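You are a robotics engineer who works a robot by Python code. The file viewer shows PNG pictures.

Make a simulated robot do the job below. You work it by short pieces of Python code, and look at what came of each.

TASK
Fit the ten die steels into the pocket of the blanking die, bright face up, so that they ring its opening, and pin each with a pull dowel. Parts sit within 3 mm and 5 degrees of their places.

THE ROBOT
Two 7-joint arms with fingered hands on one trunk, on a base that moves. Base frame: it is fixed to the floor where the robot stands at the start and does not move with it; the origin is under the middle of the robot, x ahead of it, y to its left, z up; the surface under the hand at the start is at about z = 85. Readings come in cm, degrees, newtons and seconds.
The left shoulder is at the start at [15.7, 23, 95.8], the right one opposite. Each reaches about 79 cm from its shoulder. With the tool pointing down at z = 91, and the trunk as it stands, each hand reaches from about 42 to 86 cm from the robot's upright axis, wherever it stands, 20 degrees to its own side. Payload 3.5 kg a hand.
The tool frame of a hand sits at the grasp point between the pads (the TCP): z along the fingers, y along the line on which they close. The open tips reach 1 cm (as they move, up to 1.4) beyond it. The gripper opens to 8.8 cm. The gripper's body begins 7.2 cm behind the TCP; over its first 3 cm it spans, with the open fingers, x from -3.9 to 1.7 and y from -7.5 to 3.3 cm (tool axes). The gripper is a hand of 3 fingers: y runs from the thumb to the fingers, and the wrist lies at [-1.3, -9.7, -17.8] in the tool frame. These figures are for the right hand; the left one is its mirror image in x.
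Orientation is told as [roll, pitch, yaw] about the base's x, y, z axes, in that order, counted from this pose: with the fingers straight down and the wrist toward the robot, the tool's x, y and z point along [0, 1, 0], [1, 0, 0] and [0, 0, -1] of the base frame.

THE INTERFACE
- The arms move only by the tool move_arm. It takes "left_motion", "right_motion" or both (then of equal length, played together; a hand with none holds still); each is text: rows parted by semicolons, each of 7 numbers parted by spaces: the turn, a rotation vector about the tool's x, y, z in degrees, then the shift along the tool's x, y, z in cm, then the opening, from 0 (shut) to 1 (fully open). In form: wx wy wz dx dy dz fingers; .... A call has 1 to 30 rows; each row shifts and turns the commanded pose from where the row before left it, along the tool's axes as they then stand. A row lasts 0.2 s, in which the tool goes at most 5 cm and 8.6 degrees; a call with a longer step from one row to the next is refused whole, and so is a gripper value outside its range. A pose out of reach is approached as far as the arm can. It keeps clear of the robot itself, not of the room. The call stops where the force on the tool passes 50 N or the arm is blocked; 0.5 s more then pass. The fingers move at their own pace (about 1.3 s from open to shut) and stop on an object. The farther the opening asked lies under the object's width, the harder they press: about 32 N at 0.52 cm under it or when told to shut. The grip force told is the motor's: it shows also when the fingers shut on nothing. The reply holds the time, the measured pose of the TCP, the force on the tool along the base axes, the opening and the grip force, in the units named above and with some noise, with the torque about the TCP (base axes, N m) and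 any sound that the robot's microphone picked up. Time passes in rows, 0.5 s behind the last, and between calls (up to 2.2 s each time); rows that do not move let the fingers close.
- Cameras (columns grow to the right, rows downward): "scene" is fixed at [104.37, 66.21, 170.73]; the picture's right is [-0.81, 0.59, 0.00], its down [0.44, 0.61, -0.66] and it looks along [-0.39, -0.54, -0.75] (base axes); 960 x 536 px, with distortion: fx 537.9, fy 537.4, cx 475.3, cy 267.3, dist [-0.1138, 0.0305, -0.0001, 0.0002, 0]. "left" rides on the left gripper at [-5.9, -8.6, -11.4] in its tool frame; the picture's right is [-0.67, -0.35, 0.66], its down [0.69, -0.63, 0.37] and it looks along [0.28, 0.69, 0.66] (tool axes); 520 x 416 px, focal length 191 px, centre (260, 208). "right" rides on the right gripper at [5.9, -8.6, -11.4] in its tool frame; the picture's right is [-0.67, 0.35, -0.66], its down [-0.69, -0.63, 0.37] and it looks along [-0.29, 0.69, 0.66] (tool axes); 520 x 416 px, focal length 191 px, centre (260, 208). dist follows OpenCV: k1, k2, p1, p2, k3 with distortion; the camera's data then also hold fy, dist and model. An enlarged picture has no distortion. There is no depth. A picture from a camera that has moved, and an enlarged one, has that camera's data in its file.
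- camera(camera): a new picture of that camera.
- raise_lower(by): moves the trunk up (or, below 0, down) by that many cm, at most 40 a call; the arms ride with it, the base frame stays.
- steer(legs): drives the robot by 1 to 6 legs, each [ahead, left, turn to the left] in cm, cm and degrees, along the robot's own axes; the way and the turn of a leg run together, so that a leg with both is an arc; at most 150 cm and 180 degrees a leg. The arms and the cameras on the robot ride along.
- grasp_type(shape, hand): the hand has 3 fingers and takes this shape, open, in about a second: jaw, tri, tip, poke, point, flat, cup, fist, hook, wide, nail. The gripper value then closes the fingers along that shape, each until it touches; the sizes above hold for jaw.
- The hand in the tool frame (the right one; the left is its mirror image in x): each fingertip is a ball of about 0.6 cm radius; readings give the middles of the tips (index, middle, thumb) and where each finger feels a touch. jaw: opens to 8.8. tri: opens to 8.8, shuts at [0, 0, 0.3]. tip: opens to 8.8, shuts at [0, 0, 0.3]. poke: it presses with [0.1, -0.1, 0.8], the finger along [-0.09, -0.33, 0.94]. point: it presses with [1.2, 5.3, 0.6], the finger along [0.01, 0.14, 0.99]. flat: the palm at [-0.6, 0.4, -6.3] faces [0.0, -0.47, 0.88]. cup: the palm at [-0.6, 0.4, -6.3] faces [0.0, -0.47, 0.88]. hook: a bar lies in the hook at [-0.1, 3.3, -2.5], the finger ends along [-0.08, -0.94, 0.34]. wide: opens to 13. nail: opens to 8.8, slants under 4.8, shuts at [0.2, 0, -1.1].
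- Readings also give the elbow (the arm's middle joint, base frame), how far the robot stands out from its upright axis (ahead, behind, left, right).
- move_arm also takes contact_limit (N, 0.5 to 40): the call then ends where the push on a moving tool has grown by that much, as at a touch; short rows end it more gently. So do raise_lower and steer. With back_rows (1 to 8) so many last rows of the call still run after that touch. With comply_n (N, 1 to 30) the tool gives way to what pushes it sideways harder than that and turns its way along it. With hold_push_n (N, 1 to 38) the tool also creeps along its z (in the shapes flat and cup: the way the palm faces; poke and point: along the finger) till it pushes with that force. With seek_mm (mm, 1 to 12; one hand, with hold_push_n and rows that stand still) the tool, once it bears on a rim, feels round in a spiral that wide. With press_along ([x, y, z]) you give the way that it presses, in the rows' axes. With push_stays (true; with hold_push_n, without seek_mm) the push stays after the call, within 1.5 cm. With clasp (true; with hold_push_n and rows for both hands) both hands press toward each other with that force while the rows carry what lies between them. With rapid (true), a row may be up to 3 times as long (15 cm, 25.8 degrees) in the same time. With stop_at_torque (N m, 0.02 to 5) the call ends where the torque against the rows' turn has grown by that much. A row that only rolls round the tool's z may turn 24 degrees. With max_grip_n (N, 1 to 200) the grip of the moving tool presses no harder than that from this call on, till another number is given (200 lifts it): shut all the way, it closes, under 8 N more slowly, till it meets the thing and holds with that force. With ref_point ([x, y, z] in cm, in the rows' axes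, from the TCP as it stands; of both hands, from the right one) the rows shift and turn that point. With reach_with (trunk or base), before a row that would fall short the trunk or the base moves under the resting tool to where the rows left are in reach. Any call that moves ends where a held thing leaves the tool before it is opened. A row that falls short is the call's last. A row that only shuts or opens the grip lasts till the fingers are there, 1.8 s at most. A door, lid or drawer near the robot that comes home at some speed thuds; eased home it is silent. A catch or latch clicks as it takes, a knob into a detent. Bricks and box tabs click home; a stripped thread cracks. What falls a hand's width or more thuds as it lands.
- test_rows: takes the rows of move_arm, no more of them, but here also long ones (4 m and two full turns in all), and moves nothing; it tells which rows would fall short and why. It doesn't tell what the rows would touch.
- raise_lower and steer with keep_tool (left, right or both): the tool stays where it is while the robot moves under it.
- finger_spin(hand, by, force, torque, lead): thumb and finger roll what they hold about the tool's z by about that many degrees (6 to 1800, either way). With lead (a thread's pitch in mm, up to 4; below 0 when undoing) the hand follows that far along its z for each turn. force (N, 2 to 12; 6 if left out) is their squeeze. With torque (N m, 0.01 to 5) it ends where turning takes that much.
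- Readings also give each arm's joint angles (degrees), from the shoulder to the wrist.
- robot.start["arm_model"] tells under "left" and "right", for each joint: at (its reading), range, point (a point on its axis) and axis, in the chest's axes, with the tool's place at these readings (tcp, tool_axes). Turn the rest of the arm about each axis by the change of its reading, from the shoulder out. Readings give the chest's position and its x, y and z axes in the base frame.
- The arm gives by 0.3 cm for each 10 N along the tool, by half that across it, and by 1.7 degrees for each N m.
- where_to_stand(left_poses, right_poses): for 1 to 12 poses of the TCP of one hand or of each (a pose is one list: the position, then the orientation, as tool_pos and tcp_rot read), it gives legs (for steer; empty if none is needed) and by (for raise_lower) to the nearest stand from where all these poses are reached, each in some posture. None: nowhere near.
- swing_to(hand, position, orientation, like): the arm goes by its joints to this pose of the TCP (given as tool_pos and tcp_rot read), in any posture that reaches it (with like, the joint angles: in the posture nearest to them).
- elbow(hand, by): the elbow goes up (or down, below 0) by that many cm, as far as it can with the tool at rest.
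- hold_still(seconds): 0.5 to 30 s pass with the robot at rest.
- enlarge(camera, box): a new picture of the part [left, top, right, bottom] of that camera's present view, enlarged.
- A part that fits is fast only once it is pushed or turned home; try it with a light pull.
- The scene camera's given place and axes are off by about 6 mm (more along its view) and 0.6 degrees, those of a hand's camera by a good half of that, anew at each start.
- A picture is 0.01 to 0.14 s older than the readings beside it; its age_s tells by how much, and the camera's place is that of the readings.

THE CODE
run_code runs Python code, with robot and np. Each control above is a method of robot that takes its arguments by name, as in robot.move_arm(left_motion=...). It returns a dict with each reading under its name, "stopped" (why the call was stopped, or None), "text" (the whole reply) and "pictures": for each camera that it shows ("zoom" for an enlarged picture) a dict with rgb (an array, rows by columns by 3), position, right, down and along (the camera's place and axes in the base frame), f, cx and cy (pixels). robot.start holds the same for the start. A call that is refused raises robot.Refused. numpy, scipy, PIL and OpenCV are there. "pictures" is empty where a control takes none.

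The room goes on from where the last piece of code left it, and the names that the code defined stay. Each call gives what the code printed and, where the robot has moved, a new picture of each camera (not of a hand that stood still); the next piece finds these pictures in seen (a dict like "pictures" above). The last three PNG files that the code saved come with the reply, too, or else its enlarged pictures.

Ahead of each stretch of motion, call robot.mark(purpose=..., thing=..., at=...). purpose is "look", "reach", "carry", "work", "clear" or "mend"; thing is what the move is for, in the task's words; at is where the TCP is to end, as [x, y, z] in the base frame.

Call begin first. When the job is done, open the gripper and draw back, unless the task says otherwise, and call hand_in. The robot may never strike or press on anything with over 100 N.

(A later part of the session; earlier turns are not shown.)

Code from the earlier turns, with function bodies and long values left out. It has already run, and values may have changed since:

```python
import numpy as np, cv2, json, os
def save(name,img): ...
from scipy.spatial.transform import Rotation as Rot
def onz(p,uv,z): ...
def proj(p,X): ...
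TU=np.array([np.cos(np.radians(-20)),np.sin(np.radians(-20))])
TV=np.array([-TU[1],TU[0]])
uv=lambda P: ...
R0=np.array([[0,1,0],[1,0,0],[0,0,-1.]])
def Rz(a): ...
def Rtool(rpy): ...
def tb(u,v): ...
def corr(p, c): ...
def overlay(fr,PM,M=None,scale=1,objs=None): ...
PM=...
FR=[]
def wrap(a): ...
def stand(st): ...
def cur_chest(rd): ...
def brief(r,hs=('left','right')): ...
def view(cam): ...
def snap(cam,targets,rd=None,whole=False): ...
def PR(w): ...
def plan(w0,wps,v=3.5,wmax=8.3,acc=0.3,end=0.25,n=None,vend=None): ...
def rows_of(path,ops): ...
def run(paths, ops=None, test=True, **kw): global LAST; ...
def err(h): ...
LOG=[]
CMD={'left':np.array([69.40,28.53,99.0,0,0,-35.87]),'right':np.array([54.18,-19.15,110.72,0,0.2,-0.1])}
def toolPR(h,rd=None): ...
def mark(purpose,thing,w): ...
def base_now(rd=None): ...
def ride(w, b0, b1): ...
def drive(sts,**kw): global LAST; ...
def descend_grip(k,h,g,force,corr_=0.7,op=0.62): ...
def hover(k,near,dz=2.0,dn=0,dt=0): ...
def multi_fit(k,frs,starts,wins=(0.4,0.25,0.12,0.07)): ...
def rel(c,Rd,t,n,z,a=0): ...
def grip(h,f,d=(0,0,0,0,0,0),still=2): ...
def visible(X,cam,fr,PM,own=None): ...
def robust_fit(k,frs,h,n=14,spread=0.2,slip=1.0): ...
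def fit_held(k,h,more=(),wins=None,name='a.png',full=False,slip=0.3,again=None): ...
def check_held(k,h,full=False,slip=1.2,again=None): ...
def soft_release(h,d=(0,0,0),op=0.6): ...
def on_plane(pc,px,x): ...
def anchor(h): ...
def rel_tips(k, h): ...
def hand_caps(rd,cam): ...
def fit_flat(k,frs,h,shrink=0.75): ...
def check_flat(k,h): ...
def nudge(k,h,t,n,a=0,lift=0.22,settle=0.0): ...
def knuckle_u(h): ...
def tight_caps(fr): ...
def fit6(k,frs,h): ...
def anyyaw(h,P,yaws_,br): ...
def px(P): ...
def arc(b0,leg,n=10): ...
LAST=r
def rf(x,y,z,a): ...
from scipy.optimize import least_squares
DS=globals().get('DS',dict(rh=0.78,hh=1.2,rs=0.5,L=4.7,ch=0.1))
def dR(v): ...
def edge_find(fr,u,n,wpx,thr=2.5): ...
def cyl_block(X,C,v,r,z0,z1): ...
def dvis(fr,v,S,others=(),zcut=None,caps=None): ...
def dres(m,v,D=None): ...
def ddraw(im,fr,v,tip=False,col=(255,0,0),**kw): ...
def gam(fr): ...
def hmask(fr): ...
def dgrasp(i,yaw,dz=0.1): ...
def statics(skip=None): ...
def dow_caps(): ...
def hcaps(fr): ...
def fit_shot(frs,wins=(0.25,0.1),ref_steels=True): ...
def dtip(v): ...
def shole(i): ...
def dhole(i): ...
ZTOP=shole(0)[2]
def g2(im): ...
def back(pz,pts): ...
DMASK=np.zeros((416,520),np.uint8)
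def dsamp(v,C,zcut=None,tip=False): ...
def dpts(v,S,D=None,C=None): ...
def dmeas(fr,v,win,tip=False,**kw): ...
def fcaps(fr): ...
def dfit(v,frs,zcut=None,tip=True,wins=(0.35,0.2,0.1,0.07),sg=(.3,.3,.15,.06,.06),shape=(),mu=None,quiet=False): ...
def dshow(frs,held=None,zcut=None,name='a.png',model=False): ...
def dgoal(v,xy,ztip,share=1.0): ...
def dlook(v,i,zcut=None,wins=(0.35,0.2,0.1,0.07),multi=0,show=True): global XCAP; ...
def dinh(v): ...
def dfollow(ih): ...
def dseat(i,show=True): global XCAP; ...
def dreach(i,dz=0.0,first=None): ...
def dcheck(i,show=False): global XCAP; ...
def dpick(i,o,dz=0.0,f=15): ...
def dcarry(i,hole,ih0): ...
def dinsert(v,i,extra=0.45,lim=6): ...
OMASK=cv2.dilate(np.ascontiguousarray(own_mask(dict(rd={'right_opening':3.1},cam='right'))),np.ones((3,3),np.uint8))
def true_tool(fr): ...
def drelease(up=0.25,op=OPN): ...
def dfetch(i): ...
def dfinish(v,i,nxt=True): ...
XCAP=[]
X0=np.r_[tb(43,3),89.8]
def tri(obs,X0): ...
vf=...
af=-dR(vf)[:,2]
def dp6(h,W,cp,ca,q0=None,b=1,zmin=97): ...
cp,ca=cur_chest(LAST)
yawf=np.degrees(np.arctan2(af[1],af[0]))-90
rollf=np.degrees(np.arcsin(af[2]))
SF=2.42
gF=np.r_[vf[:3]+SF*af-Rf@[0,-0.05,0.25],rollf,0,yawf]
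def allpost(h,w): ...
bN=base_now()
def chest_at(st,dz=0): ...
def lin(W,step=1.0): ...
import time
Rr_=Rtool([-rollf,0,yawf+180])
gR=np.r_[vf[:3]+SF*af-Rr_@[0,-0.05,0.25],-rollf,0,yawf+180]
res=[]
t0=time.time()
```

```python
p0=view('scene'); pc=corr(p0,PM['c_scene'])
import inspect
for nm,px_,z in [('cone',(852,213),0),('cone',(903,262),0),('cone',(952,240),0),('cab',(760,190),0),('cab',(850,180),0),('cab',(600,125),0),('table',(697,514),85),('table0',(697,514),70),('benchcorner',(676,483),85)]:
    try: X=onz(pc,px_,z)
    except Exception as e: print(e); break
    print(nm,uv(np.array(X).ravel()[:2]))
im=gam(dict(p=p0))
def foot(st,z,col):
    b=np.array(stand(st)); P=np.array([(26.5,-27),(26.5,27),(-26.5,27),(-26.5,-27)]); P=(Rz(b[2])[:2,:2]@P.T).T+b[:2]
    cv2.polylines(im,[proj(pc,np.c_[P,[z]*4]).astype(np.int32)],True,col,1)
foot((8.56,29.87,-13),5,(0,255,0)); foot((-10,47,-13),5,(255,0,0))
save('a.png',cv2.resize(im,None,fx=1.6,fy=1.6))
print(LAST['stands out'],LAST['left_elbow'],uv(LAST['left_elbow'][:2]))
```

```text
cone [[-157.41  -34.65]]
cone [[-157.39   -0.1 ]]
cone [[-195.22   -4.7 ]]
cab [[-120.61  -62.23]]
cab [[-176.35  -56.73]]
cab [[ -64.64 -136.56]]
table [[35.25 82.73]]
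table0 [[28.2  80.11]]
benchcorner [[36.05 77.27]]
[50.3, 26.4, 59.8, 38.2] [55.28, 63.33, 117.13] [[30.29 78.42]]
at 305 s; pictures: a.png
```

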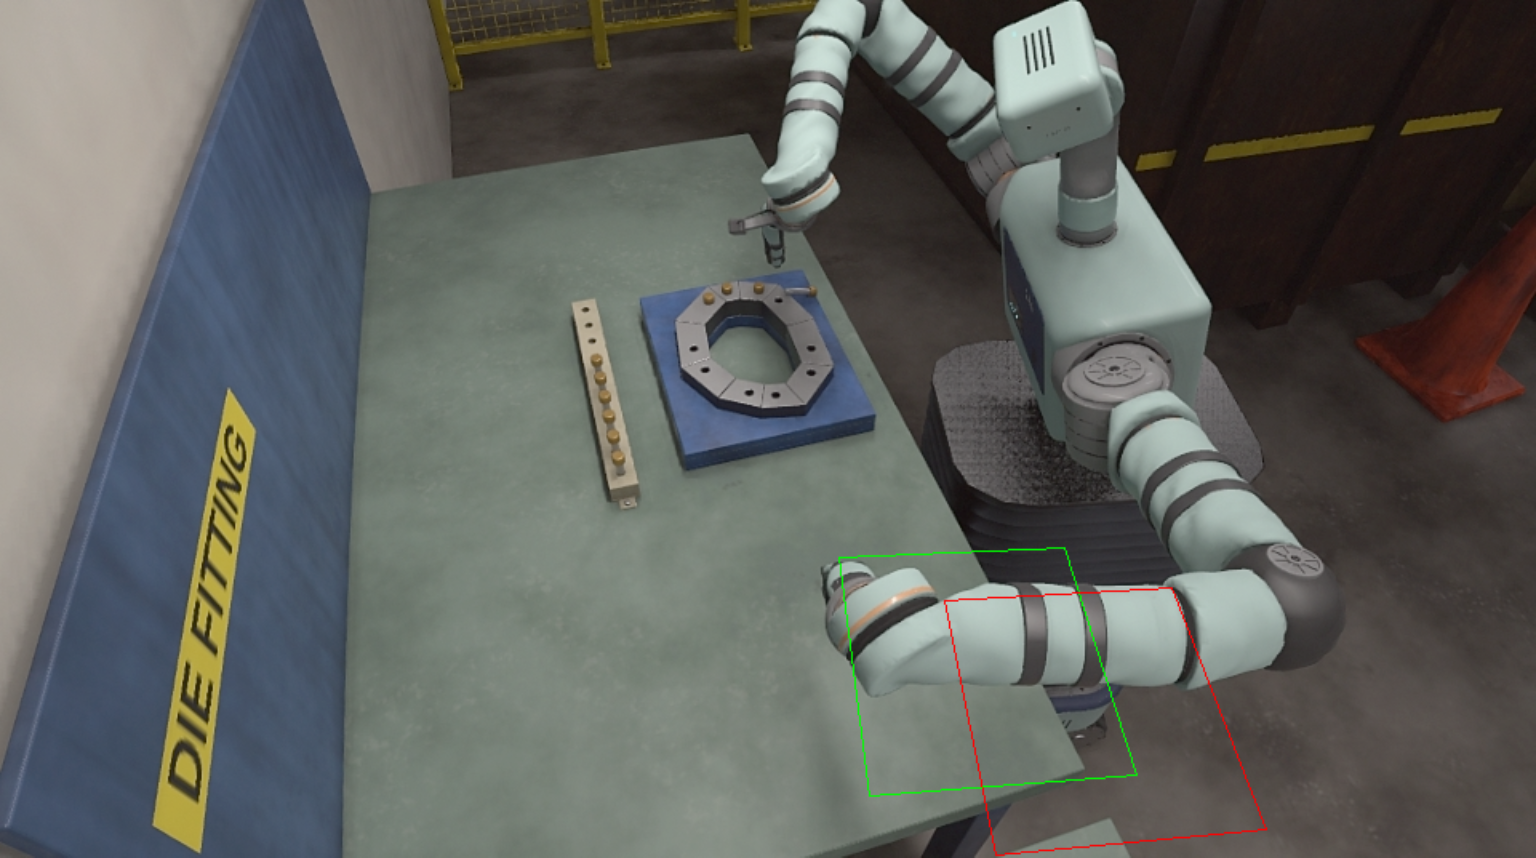

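```python
ST3=(-10,47,-13)
Rr_=Rtool([-rollf,0,yawf+180]); gR=np.r_[vf[:3]+SF*af-Rr_@[0,-0.1,0.2],-rollf,0,yawf+180]; print(gR)
c_,a_=chest_at(ST3,8); w0=ride(CMD['right'],bN,np.array(stand(ST3)))+[0,0,8,0,0,0]; print(w0,uv(w0[:2]))
pre=gR.copy(); pre[:3]-=6*Rr_[:,2]
s_,q,mg,cl,E=dp6('right',lin([w0,pre,gR]),c_,a_,q0=LAST['right_joint angles']); print(s_); print(q.round())
if s_>8:
    mark('mend','pull dowel',gR)
    r=drive([ST3]); print(r['stopped'])
    r=robot.raise_lower(by=8); LAST=r; LOG.append(r['text'])
    for h in CMD: CMD[h][2]+=8
    brief(r); err('right'); err('left'); print(r['chest position'],c_)
```

```text
[ 40.99 -11.34  90.08 -22.66   0.    84.78]
[ 34.32  10.81 105.92   0.    -0.1  242.8 ] [[28.55 21.9 ]]
27.28498903542686
[[ 139.   52. -109.  116. -113.  124.  -61.]
 [ 140.   50. -115.  110. -106.  122.  -57.]
 [ 137.   51. -115.  104. -106.  126.  -56.]
 [ 133.   51. -115.   98. -104.  130.  -55.]
 [ 130.   52. -115.   91. -103.  133.  -53.]
 [ 127.   52. -115.   85. -100.  134.  -50.]
 [ 124.   53. -115.   79.  -97.  135.  -47.]
 [ 121.   54. -115.   74.  -93.  135.  -43.]
 [ 118.   55. -115.   69.  -87.  133.  -38.]
 [ 116.   57. -115.   65.  -81.  130.  -31.]
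 [ 114.   59. -115.   62.  -74.  126.  -24.]
 [ 112.   61. -115.   61.  -67.  120.  -16.]
 [ 110.   63. -115.   60.  -59.  112.   -7.]
 [ 109.   66. -115.   61.  -52.  103.    2.]
 [ 108.   69. -115.   63.  -45.   93.   12.]
 [ 107.   72. -115.   66.  -39.   83.   20.]
 [ 100.   64. -115.   57.  -35.   81.   16.]]
left meas-pred [-0.03 -0.15 -0.31  0.3  -0.1  -0.2 ]
right meas-pred [ 0.05 -0.21 -0.02  0.    0.1  -0.1 ]
legs [[-21.9, 12.5, 0.1]] stand [-9.53 46.64] -12.899999999999999 gap 23.3
None
t 309.1 stopped None {}
left [64.01, 61.3, 107.6] [0.1, -0.5, -113.2] F [-0.8, -0.2, -1.1] T [-0.03, 0.02, -0.02] open 5.05 grip 0.0 
   q [53.2, 107.1, -43.0, 92.3, -66.6, 98.0, 72.5] tips [[-0.52, 3.14, 0.41], [0.84, 3.13, 0.35], [-0.02, -3.18, 0.2]]
right [34.86, 10.27, 105.76] [-0.3, -0.2, -117.1] F [-0.7, 0.7, 1.0] T [0.05, 0.01, -0.01] open 0.0 grip 15.0 
   q [136.7, 46.4, -116.9, 109.7, -106.3, 113.7, -61.1] tips [[0.52, 0.03, 0.26], [-0.96, 0.4, 0.55], [-0.33, -0.08, 0.11]]
right meas-cmd [ 0.15 -0.1  -0.16 -0.3  -0.1   0.  ]
left meas-cmd [ 0.07 -0.17 -0.4   0.1  -0.5  -0.3 ]
[8.09, 46.61, 115.15] [ 10.32  45.47 114.61]
at 309 s; pictures: scene, right, left
```

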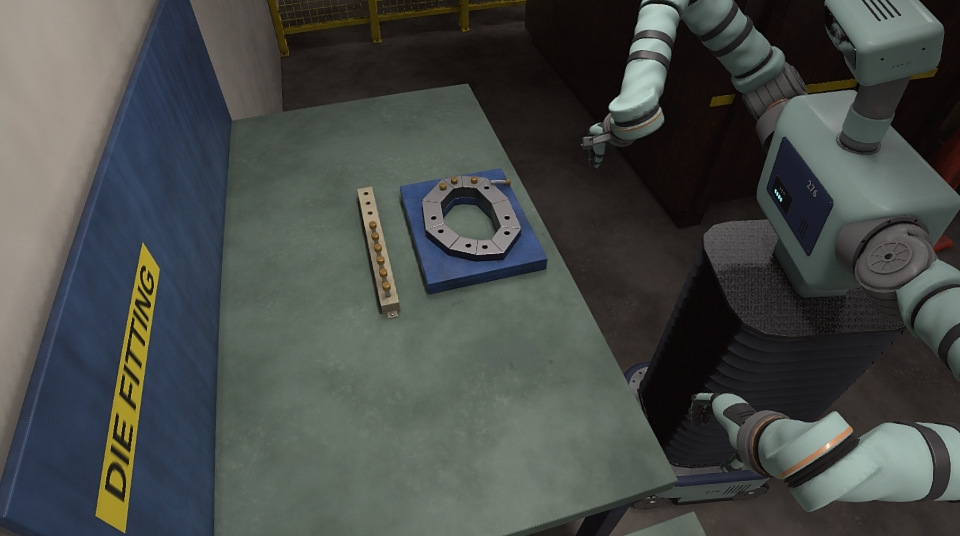

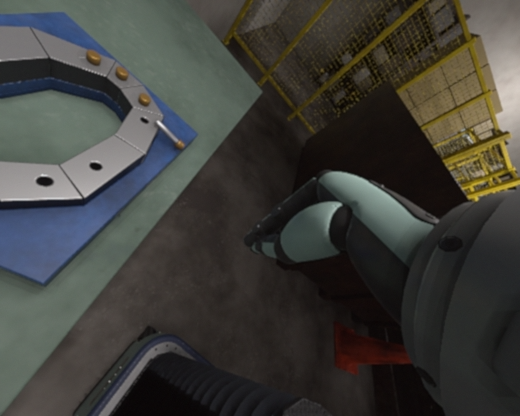

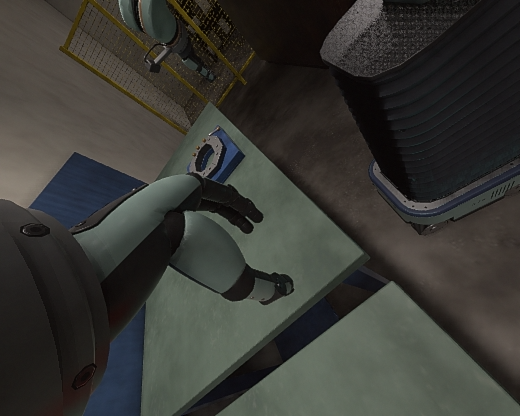

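```python
cp,ca=cur_chest(LAST); anchor('right')
near=gR.copy(); near[:3]-=1.8*Rr_[:,2]; pre=gR.copy(); pre[:3]-=6*Rr_[:,2]; pre[5]+=6
s_,q,mg,cl,E=dp6('right',lin([CMD['right'],pre,gR]),cp,ca,q0=LAST['right_joint angles']); print(s_,q[-1].round())
for hole,yw in ((3,-90),(3,-100),(4,-72),(4,-90)):
    ins=np.r_[shole(hole)[:2],92.0,90,0,yw]
    for nm,W in (('lin',[gR,gR+[0,0,8,0,0,0],ins+[0,0,7,0,0,0],ins]),('yawfirst',[gR,gR+[0,0,8,0,0,0],np.r_[gR[:2],99,10,0,-10],ins+[0,0,7,0,0,0],ins]),('rollfirst',[gR,gR+[0,0,8,0,0,0],np.r_[gR[:2],99,60,0,30],ins+[0,0,7,0,0,0],ins])):
        s_,q,mg,cl,E=dp6('right',lin(W),cp,ca); print(hole,yw,nm,round(s_),q[0].round(),q[-1].round(),round(q[:,5].min()),round(q[:,3].min()))
sc=snap('scene',[(X0,4)]); rr=snap('right',[(X0,8)]); print(fit_shot(rr))
ims=[cv2.resize(ddraw(overlay(fr,PM),fr,vf,col=(0,255,0)),(int(fr['p']['rgb'].shape[1]*536/fr['p']['rgb'].shape[0]),536)) for fr in (rr[0],sc[0])]; save('a.png',np.hstack(ims))
```

```text
24.222903694196972 [ 83.  56. -91.  43. -56.  92.  17.]
3 -90 lin 17 [ 83.  56. -91.  43. -56.  92.  17.] [  87.   55. -127.   91.  127.   86.   37.] 30 37
3 -90 yawfirst 13 [ 85.  55. -97.  43. -51.  91.  16.] [  87.   55. -127.   91.  127.   86.   37.] 11 43
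3 -90 rollfirst -99 [ 80.  55. -85.  43. -61.  93.  19.] [  79.   59. -115.   91.  125.   81.   32.] 42 8
3 -100 lin 22 [ 83.  56. -91.  43. -56.  92.  17.] [  84.   53. -121.   92.  134.   95.   25.] 20 42
3 -100 yawfirst 1 [ 85.  55. -97.  43. -51.  91.  16.] [  98.   42. -145.   91.  145.  100.   41.] 16 43
3 -100 rollfirst -99 [ 83.  56. -91.  43. -56.  92.  17.] [ 49.  55. -67.  92. 122.  76.   3.] 14 2
4 -72 lin 23 [ 85.  55. -97.  43. -51.  91.  16.] [  84.   54. -121.   98.  115.   80.   36.] 29 43
4 -72 yawfirst 13 [ 85.  55. -97.  43. -51.  91.  16.] [  92.   49. -133.   98.  117.   87.   40.] 16 43
4 -72 rollfirst -99 [ 83.  56. -91.  43. -56.  92.  17.] [  76.   58. -109.   98.  114.   74.   32.] 54 11
4 -90 lin 19 [ 85.  55. -97.  43. -51.  91.  16.] [  90.   44. -127.  101.  129.  106.   21.] 22 43
4 -90 yawfirst 1 [ 85.  55. -97.  43. -51.  91.  16.] [ 101.   33. -145.  100.  140.  110.   35.] 10 43
4 -90 rollfirst -99 [ 80.  55. -85.  43. -61.  93.  19.] [ 56.  52. -79. 101. 119.  85.  -1.] 14 9
(150, 0.7092421855466422)
at 312 s; pictures: a.png
```

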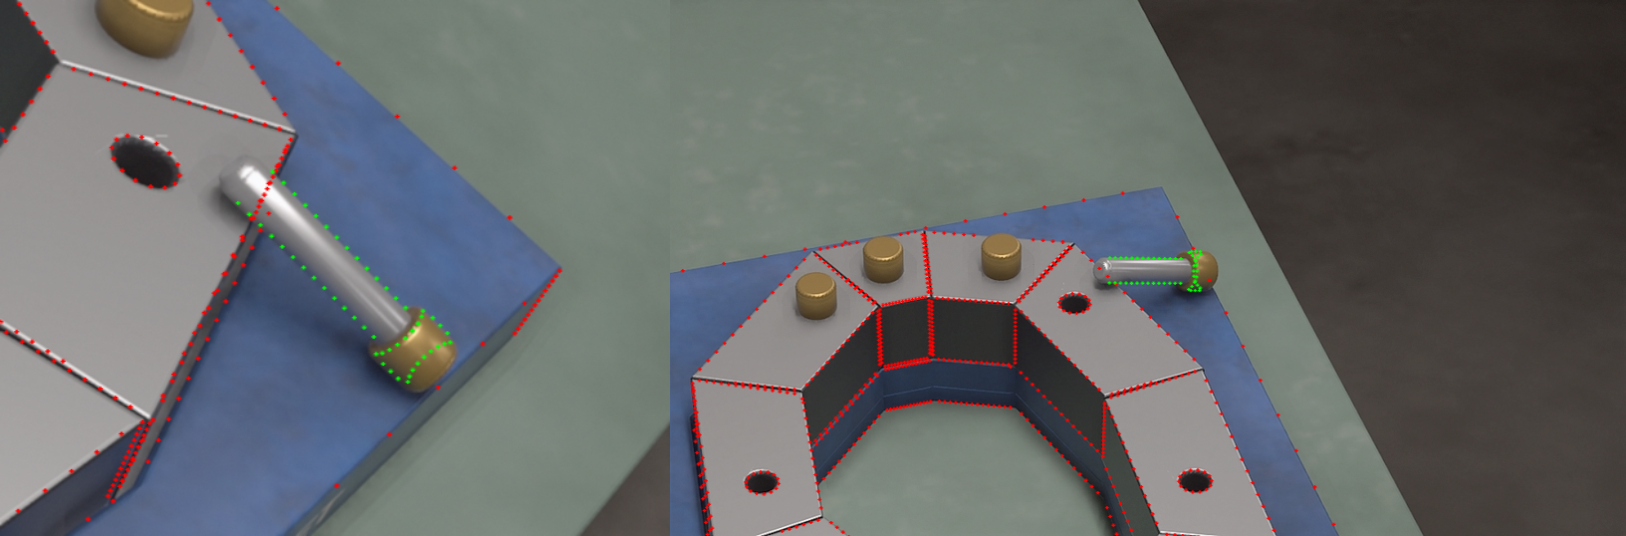

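```python
mark('mend','pull dowel',gR)
p=plan(CMD['right'],[pre,near],v=2.5,wmax=7.5,acc=0.3,end=0.2); print(len(p))
r=run({'right':np.vstack([p,p[-1:],p[-1:]])},{'right':0.32}); brief(r,['right']); err('right')
def flook():
    rr=snap('right',[(vf[:3]+2.5*af,7),(shole(3),16),(shole(4),20)]); sc=snap('scene',[(X0,4)])
    for fr in rr: fr['dmask']=OMASK; fr['mask']=cv2.dilate(OMASK,np.ones((9,9),np.uint8))
    print(fit_shot(rr)); P,R=true_tool(rr[0]); o=R.T@(vf[:3]+SF*af-P); print('true-meas',P-toolPR('right')[0],'grip point in tool',o,'axis in tool',R.T@af)
    ims=[cv2.resize(ddraw(overlay(fr,PM),fr,vf,col=(0,255,0)),(int(fr['p']['rgb'].shape[1]*536/fr['p']['rgb'].shape[0]),536)) for fr in (rr[0],rr[1],sc[0])]; ims[2]=ims[2][:,200:780]; save('a.png',np.hstack(ims)); return o,R
o,Rtrue=flook()
```

```text
27
t 318.9 stopped None {}
right [40.39, -11.29, 91.72] [-22.7, 0.1, 84.9] F [0.1, 0.0, -0.3] T [-0.02, -0.02, 0.01] open 2.77 grip 0.1 
   q [89.5, 60.2, -103.6, 50.8, -44.9, 86.8, 17.7] tips [[0.49, 1.99, 0.41], [-0.99, 2.0, 0.26], [-0.03, -2.13, 0.19]]
   left_mean force [0.22, 0.02, 0.13]
   right_mean force [0.03, -0.03, -0.08]
   right joints allow a turn about the tool's z of [190.0, -200.0]
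right meas-cmd [ 0.09 -0.02 -0.02 -0.04  0.1   0.12]
(329, 0.5317753998188182)
true-meas [-0.15 -0.02  0.01] grip point in tool [-0.06 -0.05  2.01] axis in tool [-1. -0.  0.]
at 319 s; pictures: scene, right, a.png
```

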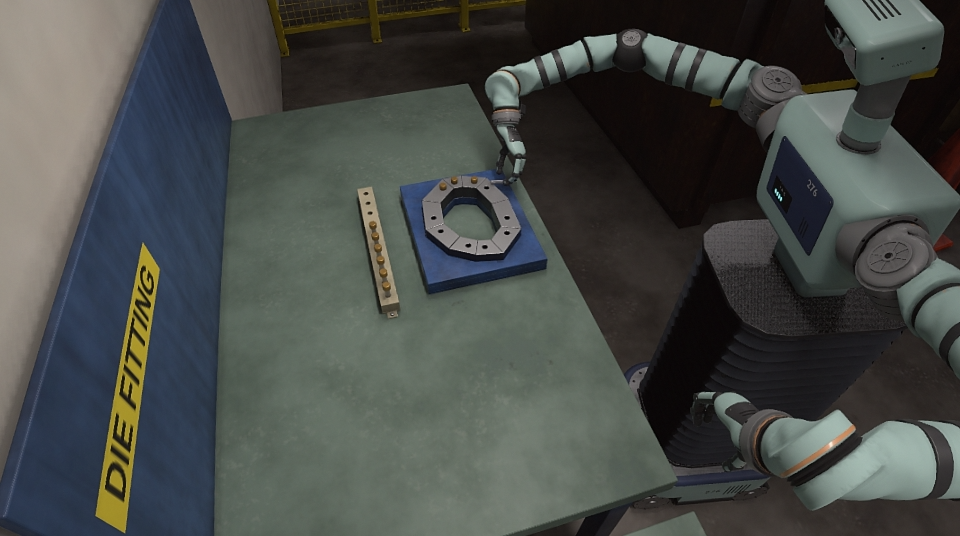

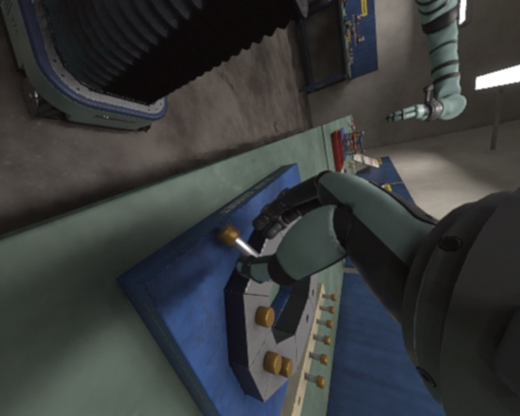

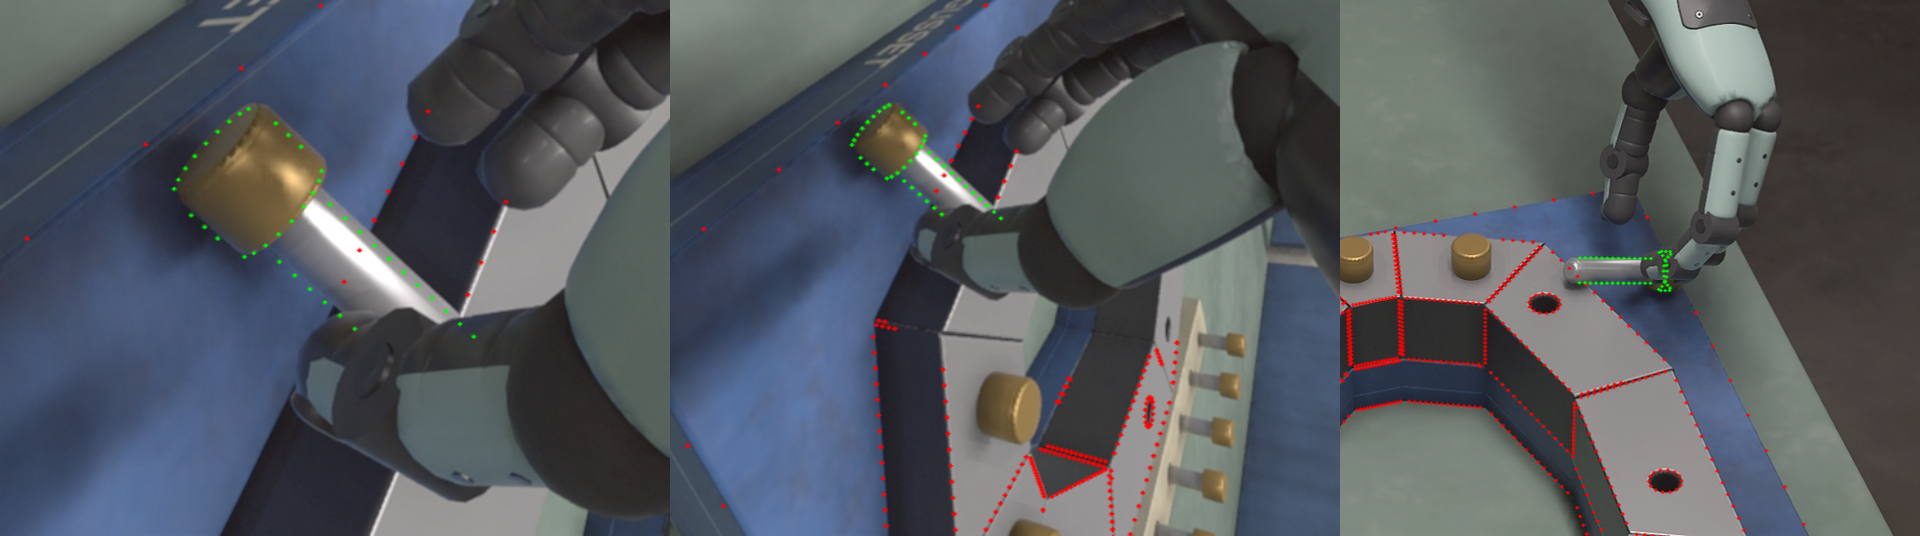

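```python
frs_=[f for f in FR[-9:] if f['p']['rgb'] is not None]
use=[FR[-4],FR[-1],FR[-5]]; print([(f['cam'],round(f['p']['f'])) for f in use])
for fr in (FR[-1],FR[-5]): fr['dmask']=None
v0=vf.copy()
for win in (0.15,0.1,0.07):
    MM=[]
    for fr in use:
        m=dmeas(fr,vf,win); keep=(m['S'][:,0]==1)|(m['S'][:,0]==3); MM.append({k:(x[keep] if isinstance(x,np.ndarray) and len(x)==len(keep) else x) for k,x in m.items()})
    s=least_squares(lambda x:np.concatenate([dres(m,x) for m in MM]+[[((x[:3]-v0[:3])@af)/0.01]]),vf,loss='cauchy'); vf=s.x
af=-dR(vf)[:,2]; print(vf-v0,np.median(np.abs(s.fun)))
P,R=true_tool(FR[-4]); o=R.T@(vf[:3]+SF*af-P); print(o,R.T@af)
c=CMD['right'].copy(); d=R@(o-[-0.03,-0.08,0.2]); g=c+np.r_[d,0,0,0]; print(d)
mark('mend','pull dowel',g)
p=plan(c,[g],v=0.6,acc=0.5,end=0.3)
r=run({'right':np.vstack([p,p[-1:]])},test=False); brief(r,['right']); err('right')
o,Rtrue=flook()
```

```text
[('right', 980), ('scene', 3187), ('right', 1147)]
[ 0.01  0.05 -0.01  0.02 -0.02] 0.5585350425903423
[-0.06  0.03  1.98] [-1.    0.01 -0.02]
[ 0.72  0.04 -1.63]
t 320.2 stopped None {}
right [41.05, -11.47, 89.89] [-22.7, 0.0, 84.9] F [0.7, -0.8, 0.2] T [0.01, 0.02, -0.04] open 2.77 grip 0.0 
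   q [87.3, 56.3, -103.2, 45.1, -44.8, 88.2, 15.4] tips [[0.49, 1.99, 0.41], [-0.99, 2.0, 0.26], [-0.03, -2.13, 0.19]]
   right joints allow a turn about the tool's z of [200.0, -200.0]
right meas-cmd [ 0.03 -0.24 -0.23 -0.04  0.    0.12]
(284, 0.7631161570176705)
true-meas [ 0.11 -0.    0.04] grip point in tool [ 0.11  0.1  -0.04] axis in tool [-1.    0.01 -0.02]
at 320 s; pictures: scene, right, a.png
```

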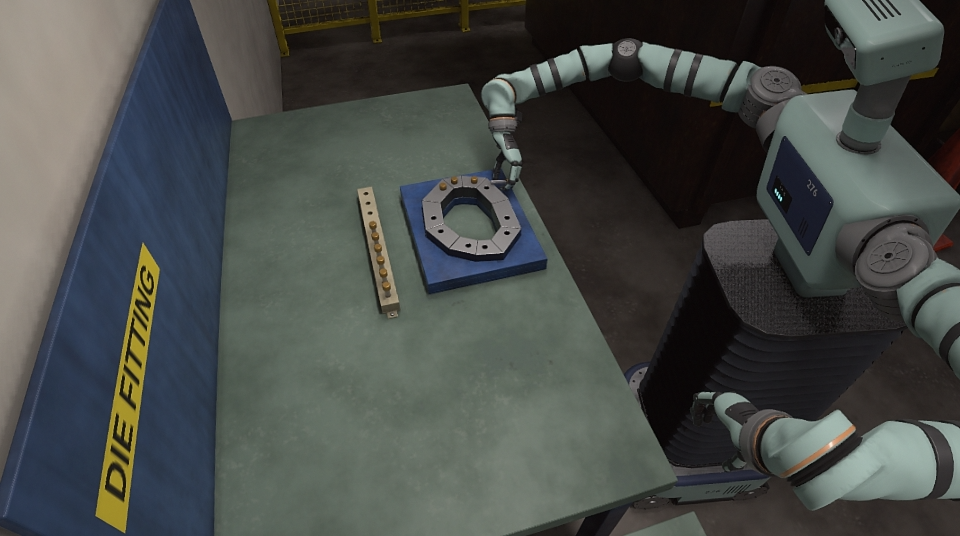

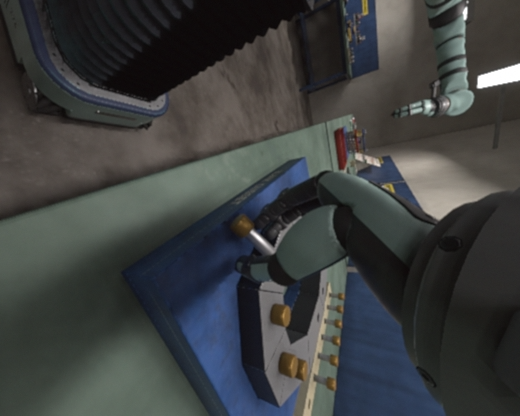

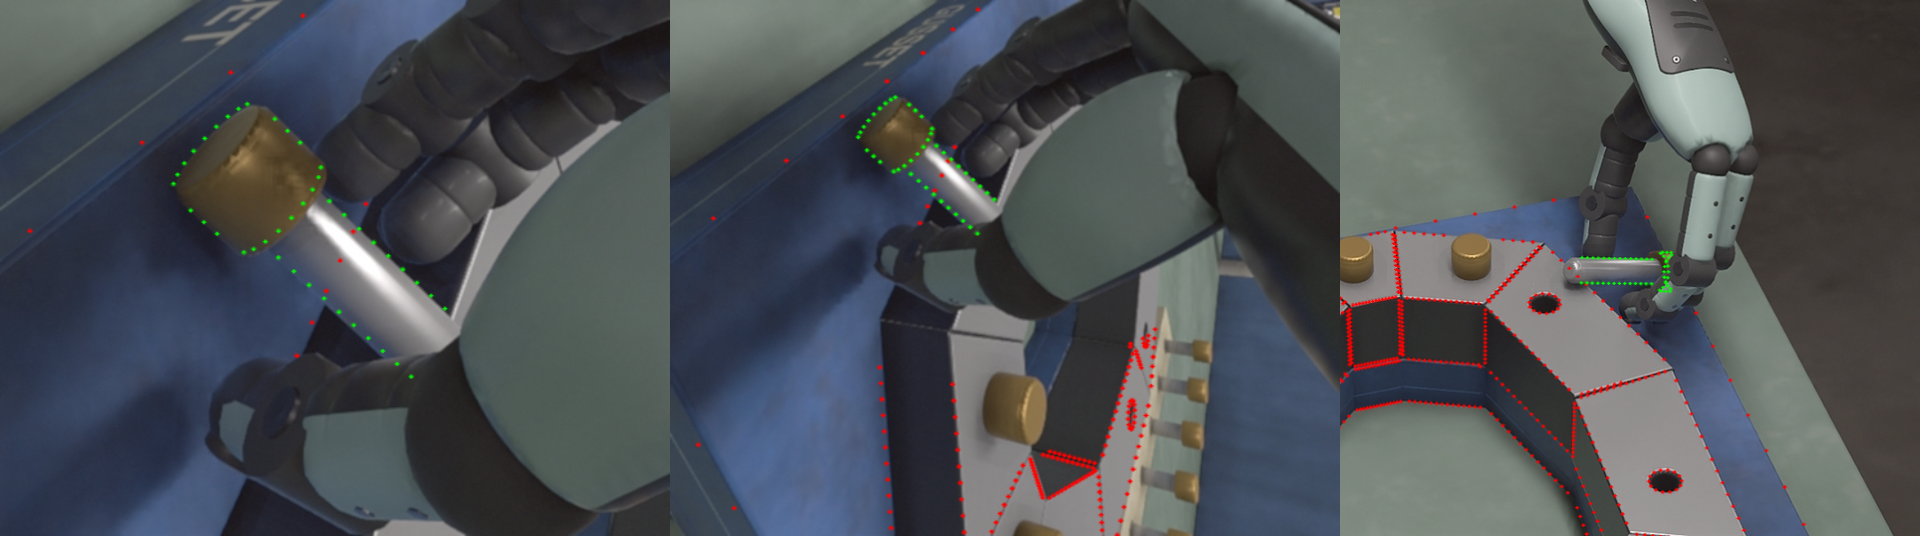

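```python
d=Rtrue@(o-[0.03,-0.08,0.17]); print(d)
r=grip('right',7,np.r_[d,0,0,0],still=2); brief(r,['right']); err('right')
o,Rtrue=flook()
```

```text
[-0.14  0.2   0.17]
t 322.1 stopped None {}
right [40.99, -11.24, 90.11] [-22.7, 0.0, 84.9] F [-1.1, 0.4, -0.8] T [0.02, 0.01, -0.03] open 0.26 grip 6.7 
   q [88.5, 57.1, -105.5, 47.2, -42.5, 86.6, 15.8] tips [[0.46, 0.28, 0.42], [-0.91, 0.71, 0.3], [-0.19, -1.28, 0.3]]
   left_mean force [-0.08, 0.22, 0.07]
   right_mean force [0.06, -0.04, 0.11]
   right_touch [[0.45, 0.05, 0.18], [-1.11, 0.24, 0.18], [-0.04, -0.9, 0.18]]
   right joints allow a turn about the tool's z of [200.0, -200.0]
right meas-cmd [ 0.11 -0.2  -0.17 -0.04  0.    0.12]
(338, 0.7363044501547706)
true-meas [-0.12  0.03  0.05] grip point in tool [-0.09 -0.13  0.29] axis in tool [-1.    0.01 -0.02]
at 322 s; pictures: scene, right, a.png
```

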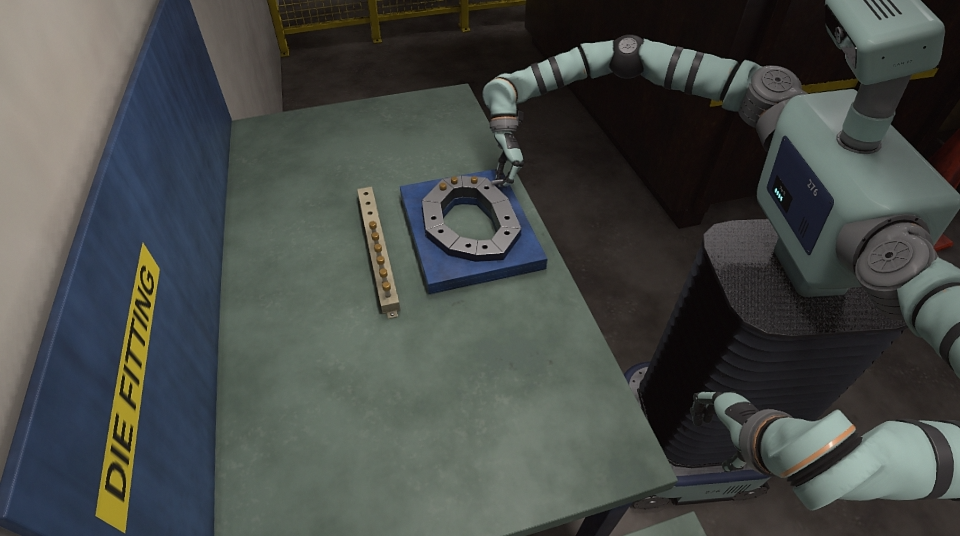

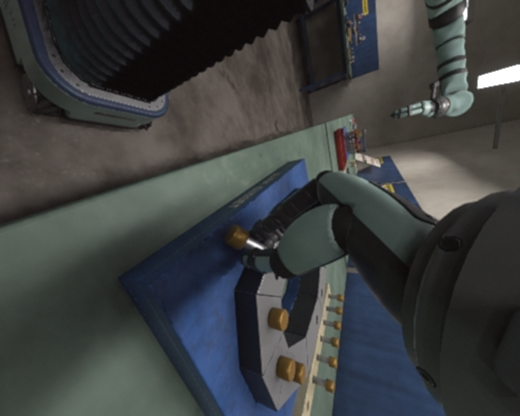

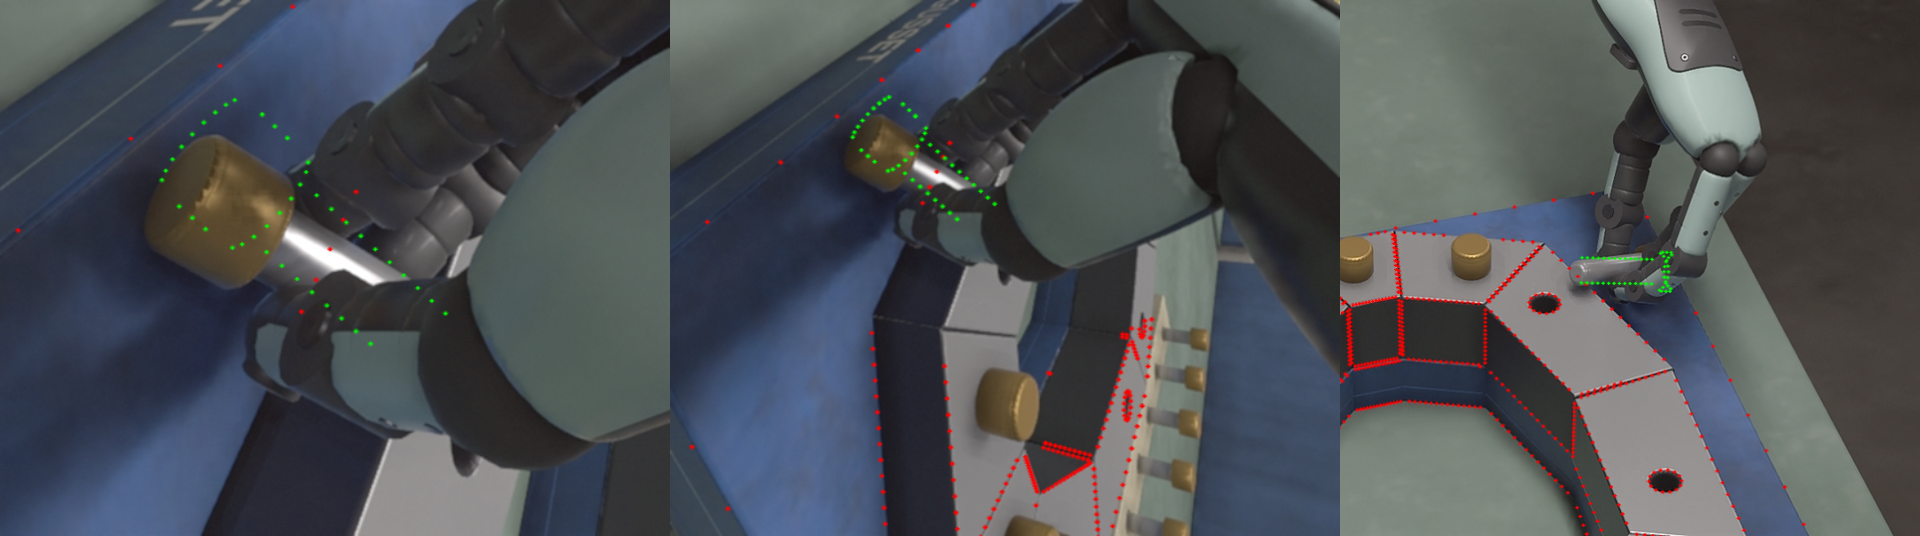

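```python
rrF,scF=FR[-4],FR[-1]
def axis_pose(top,a):   # a: head -> tip
    z=-np.array(a)/np.linalg.norm(a); ax=np.cross([0,0,1],z); n=np.linalg.norm(ax); rv=ax/max(n,1e-9)*np.arctan2(n,z[2]); return np.r_[top,rv[:2]]
P,R=true_tool(rrF)
FM=DMASK.copy(); FM[:243,:275]=0
rrF['dmask']=FM
best_=[]
for ang in (6,9,12,15):
    a_t=np.array([-np.cos(np.radians(ang)),np.sin(np.radians(ang)),0]); top=np.array([-0.05,-0.38,0.15])-2.5*a_t
    v0=axis_pose(P+R@top,R@a_t)
    best_.append(dfit(v0,[rrF,scF],tip=True,quiet=True,wins=(0.25,0.15,0.1,0.07),sg=(.2,.2,.2,.1,.1)))
print([round(b[1]) for b in best_]); vh=max(best_,key=lambda b:b[1])[0]
IHF=(R.T@(vh[:3]-P),R.T@dR(vh)[:,2]); print(IHF,'tip',R.T@(dtip(vh)-P))
dshow([rrF,scF],vh)
```

```text
[38, 38, 38, 38]
(array([ 2.26, -0.88,  0.28]), array([ 0.98, -0.19,  0.01])) tip [-3.36  0.21  0.23]
at 322 s; pictures: a.png
```

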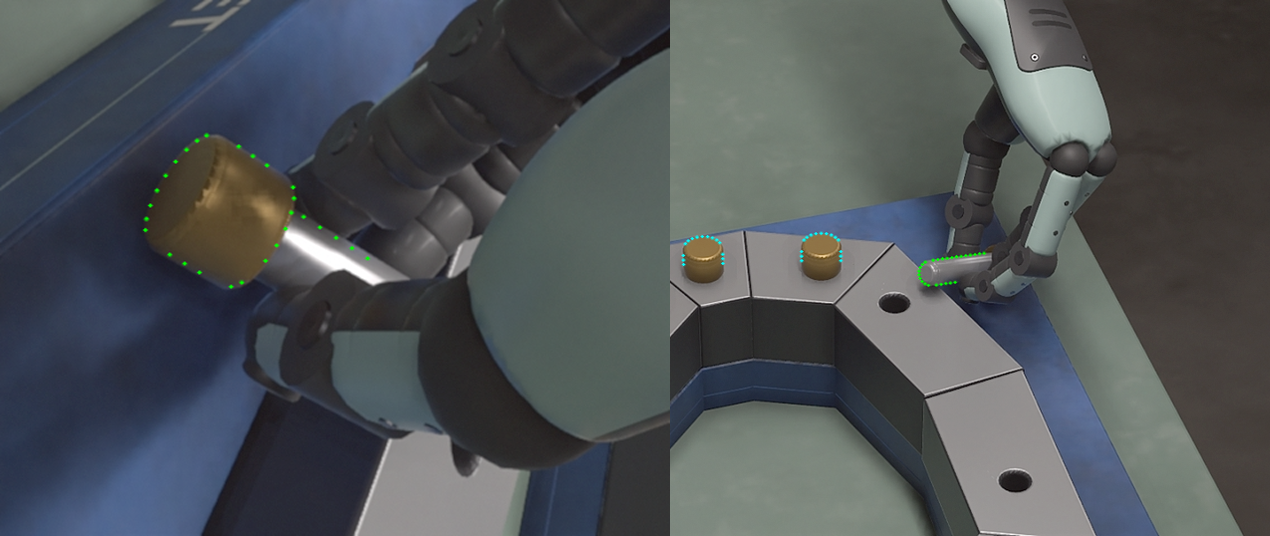

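```python
def tool_up(ih,yaw,xy,ztip,roll=90):
    R=Rtool([roll,0,yaw]); a=R@ih[1]; ax=np.cross(a,[0,0,1]); D=Rot.from_rotvec(ax/np.linalg.norm(ax)*np.arccos(a[2])).as_matrix(); R=D@R
    tip=ih[0]-ih[1]*(DS['hh']+DS['L']); e=Rot.from_matrix(R@R0.T).as_euler('xyz',degrees=True); e[2]=yaw+wrap(e[2]-yaw)
    return np.r_[np.r_[xy[:2],ztip]-R@tip,e]
c=CMD['right'].copy(); cp,ca=cur_chest(LAST)
for yw in (-90,-96,-102):
    tg=tool_up(IHF,yw,shole(3),ZTOP+1.2)
    w1=c+[0,0,2.0,0,0,0]; w2=np.r_[c[:2]+1.5*TU,95.0,c[3:]+0.06*(tg[3:]-c[3:])]; w3=np.r_[tg[:2],96.0,c[3:]+0.55*(tg[3:]-c[3:])]; w4=np.r_[tg[:2],95.6,c[3:]+0.95*(tg[3:]-c[3:])]
    s_,q,mg,cl,E=dp6('right',lin([c,w1,w2,w3,w4,tg,tg-[0,0,2.7,0,0,0]]),cp,ca,q0=LAST['right_joint angles']); print(yw,tg,s_,q[-1].round(),q[:,5].min(),q[:,3].min())
tg=tool_up(IHF,-96,shole(3),ZTOP+1.2)
w1=c+[0,0,2.0,0,0,0]; w2=np.r_[c[:2]+1.5*TU,95.0,c[3:]+0.06*(tg[3:]-c[3:])]; w3=np.r_[tg[:2],96.0,c[3:]+0.55*(tg[3:]-c[3:])]; w4=np.r_[tg[:2],95.6,c[3:]+0.95*(tg[3:]-c[3:])]
p=plan(c,[w1,w2,w3,w4,tg],v=1.0,wmax=4.5,acc=0.2,end=0.2); print(len(p))
idx=sorted(set(list(range(0,len(p),2))+[len(p)-1])); pp_=np.vstack([p[idx],tg-[0,0,2.7,0,0,0]])
print(robot.test_rows(right_motion=rows_of(pp_,[0]*(len(pp_)-1)))['text'])
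low=[]
for w in p:
    P,R=PR(w); low.append([min((P+R@IHF[0])[2]-0.8,(P+R@(IHF[0]-5.7*IHF[1]))[2]),(P+R@[-1.3,-9.7,-17.8])[2]-4.5,(P+R@[5.9,-8.6,-11.4])[2]-2])
print(np.array(low)[::4])
```

```text
-90 [ 45.06 -11.87  94.81  90.57  10.95 -89.95] -99.10875892171534 [  85.   60. -121.   94.  132.   76.   44.] 15.844965336177722 11.042020157106583
-96 [ 45.02 -11.84  94.81  90.57  10.95 -95.95] 0.6703692877655774 [ 100.   46. -145.   94.  145.   88.   54.] 35.54590692340338 19.894267134148357
-102 [  44.98  -11.81   94.81   90.57   10.95 -101.95] 8.729121041294789 [  94.   50. -133.   95.  146.   92.   42.] 25.107749831250317 28.0015922648849
56
every row is in reach
right fingertips at the last pose, as now bent (base frame): [[45.4, -12.4, 92.5], [45.3, -12.5, 90.9], [45.5, -10.7, 92.1]]
[[ 88.35 102.71  96.53]
 [ 90.32 104.68  98.5 ]
 [ 93.39 108.18 102.6 ]
 [ 94.16 109.05 104.42]
 [ 94.76 109.26 105.78]
 [ 94.83 108.92 106.74]
 [ 94.42 108.07 107.32]
 [ 94.02 106.76 107.51]
 [ 93.62 105.01 107.32]
 [ 93.25 102.89 106.75]
 [ 92.93 100.48 105.84]
 [ 92.66  97.85 104.61]
 [ 92.43  95.04 103.09]
 [ 92.05  92.08 101.2 ]]
at 322 s; pictures: scene
```

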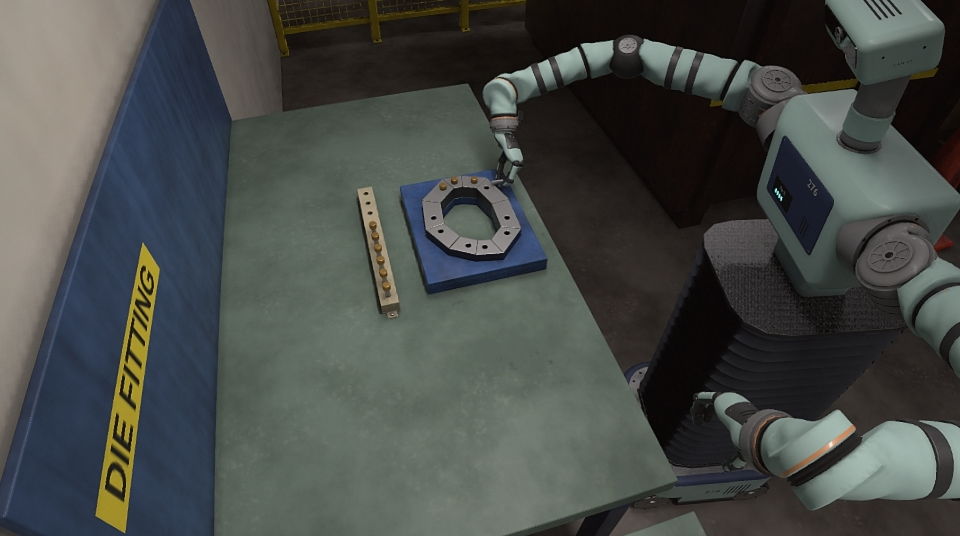

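```python
def fpath(hole,yw,mid,zm,lead=0.0):
    tg=tool_up(IHF,yw,shole(hole),ZTOP+1.2); dE=tg[3:]-c[3:]
    w1=c+[0,0,2.0,0,0,0]; w2=np.r_[c[:2]+0.5*TU+2*TV,95.0,c[3:]+0.06*dE]; w3=np.r_[tb(*mid),zm,c[3:]+dE*[0.5-lead,0.5,0.5+lead]]; w4=np.r_[tg[:2],95.6,c[3:]+0.95*dE]
    return [w1,w2,w3,w4,tg]
res=[]
for hole,yw in ((3,-96),(3,-104),(4,-75),(4,-85),(4,-100)):
    for mid in ((44,8),(44,13),(45,17)):
        for lead in (0,0.06,-0.06):
            W=fpath(hole,yw,mid,96.5,lead); pth=plan(c,W,v=1.0,wmax=4.5,acc=0.2,end=0.2)
            s_,q,mg,cl,E=dp6('right',np.vstack([pth[::2],W[-1]-[0,0,2.7,0,0,0]]),cp,ca,q0=LAST['right_joint angles']); res.append((round(s_),hole,yw,mid,lead,q[-1].round().tolist(),round(q[:,5].min()),round(q[:,3].min())))
res.sort(key=lambda x:-x[0])
for x in res[:14]: print(x)
```

```text
(26, 4, -75, (44, 13), 0, [82.0, 58.0, -115.0, 102.0, 124.0, 73.0, 39.0], 20, 46)
(25, 3, -96, (44, 8), 0, [82.0, 59.0, -115.0, 95.0, 136.0, 82.0, 35.0], 19, 46)
(25, 3, -96, (45, 17), -0.06, [78.0, 61.0, -109.0, 95.0, 135.0, 80.0, 32.0], 20, 44)
(25, 4, -75, (45, 17), 0, [86.0, 56.0, -121.0, 102.0, 124.0, 76.0, 42.0], 23, 46)
(25, 4, -85, (44, 8), 0, [88.0, 52.0, -121.0, 104.0, 132.0, 90.0, 32.0], 20, 45)
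(25, 4, -85, (44, 13), 0, [88.0, 52.0, -121.0, 104.0, 132.0, 90.0, 32.0], 18, 46)
(25, 4, -85, (45, 17), 0, [88.0, 52.0, -121.0, 104.0, 132.0, 90.0, 32.0], 17, 46)
(24, 3, -96, (44, 13), 0, [86.0, 58.0, -121.0, 95.0, 137.0, 83.0, 38.0], 17, 46)
(23, 4, -75, (44, 8), 0.06, [86.0, 56.0, -121.0, 102.0, 124.0, 76.0, 42.0], 19, 46)
(22, 3, -96, (44, 13), -0.06, [86.0, 58.0, -121.0, 95.0, 137.0, 83.0, 38.0], 24, 41)
(21, 4, -75, (44, 8), 0, [86.0, 56.0, -121.0, 102.0, 124.0, 76.0, 42.0], 25, 40)
(20, 3, -96, (45, 17), 0, [86.0, 58.0, -121.0, 95.0, 137.0, 83.0, 38.0], 14, 46)
(20, 3, -104, (44, 13), -0.06, [83.0, 56.0, -115.0, 95.0, 141.0, 92.0, 29.0], 21, 45)
(20, 3, -104, (45, 17), -0.06, [83.0, 56.0, -115.0, 95.0, 141.0, 92.0, 29.0], 17, 46)
at 322 s; pictures: none, as the robot has not moved
```

```python
W=fpath(3,-96,(44,11.5),96.5,-0.04); pth=plan(c,W,v=1.0,wmax=4.5,acc=0.2,end=0.2)
s_,q,mg,cl,E=dp6('right',np.vstack([pth[::2],W[-1]-[0,0,2.7,0,0,0]]),cp,ca,q0=LAST['right_joint angles']); print(s_,q[:,5].min(),q[:,3].min())
mark('mend','pull dowel',W[-1]-[0,0,2.7,0,0,0])
r=run({'right':np.vstack([pth,pth[-1:]])},max_grip_n=9); brief(r,['right']); err('right')
def hlook(ih,i,multi=6,zcut=None):
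    global XCAP
    P,R=toolPR('right'); v=axis_pose(P+R@ih[0],-R@ih[1]); XCAP=[(v[:3],dtip(v),0.9)]; mid=v[:3]-[0,0,3]
    rr=snap('right',[(mid,8),(shole(i),16),(np.r_[PM['H'].reshape(-1,2).mean(0),90],22)]); sc=snap('scene',[(mid,5)]); lf=snap('left',[(mid,12)])
    for fr in rr: fr['dmask']=FM; fr['mask']=cv2.dilate(DMASK,np.ones((7,7),np.uint8))
    print(fit_shot(rr),fit_shot(lf)); frs=[rr[0],sc[0]]; rng=np.random.default_rng(0)
    res=[dfit(v+(np.r_[rng.normal(0,0.12,3),rng.normal(0,0.05,2)] if j else 0),frs,mu=v,quiet=True,zcut=zcut,sg=(.3,.3,.3,.1,.1)) for j in range(multi)]
    res.sort(key=lambda x:-x[1]); print([round(x[1]) for x in res]); v=dfit(res[0][0],frs,mu=v,wins=(0.07,),zcut=zcut,sg=(.3,.3,.3,.1,.1)); P,R=true_tool(rr[0])
    ih=(R.T@(v[:3]-P),R.T@dR(v)[:,2]); print('in hand',ih,'true-meas',P-toolPR('right')[0])
    print('tilt',np.degrees(v[3:]),'tip off steel hole',dtip(v)-shole(i),'off die hole',(dtip(v)-dhole(i))[:2])
    dshow([rr[0],sc[0],lf[0]],v,zcut=zcut,model=True); return v,ih
if not r['stopped']: v,ih=hlook(IHF,3)
```

```text
25.349715632262022 19.394619463415836 45.04971871983764
t 334.1 stopped None {}
right [44.97, -11.84, 94.86] [90.7, 11.0, -95.9] F [-0.5, -0.2, -0.6] T [-0.01, 0.0, 0.0] open 0.27 grip 9.2 
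   q [22.0, 19.7, -2.3, 98.3, -9.6, -39.0, 147.5] tips [[0.62, 0.38, 0.39], [-0.86, 0.56, 0.17], [-0.05, -1.04, 0.19]]
   right_touch [[0.45, 0.12, 0.0], [-1.01, 0.22, 0.04], [0.03, -0.67, 0.03]]
   right joints allow a turn about the tool's z of [140.0, -20.0]
right meas-cmd [-0.05  0.    0.05  0.13  0.05  0.05]
(862, 0.6258876388677101) (313, 0.5220825114484)
[63, 49, 38, 33, 30, 28]
dowel fit n [(30, 30), (51, 51)] score 63 res 0.60 sd [0.01 0.01 0.01] [0.21 0.17] []
in hand (array([ 2.38, -0.51, -0.09]), array([ 1.  , -0.1 , -0.01])) true-meas [-0.09 -0.03 -0.15]
tilt [ 5.3  -1.72] tip off steel hole [-0.38  0.16  1.17] off die hole [-0.27  0.12]
at 334 s; pictures: scene, right, a.png
```

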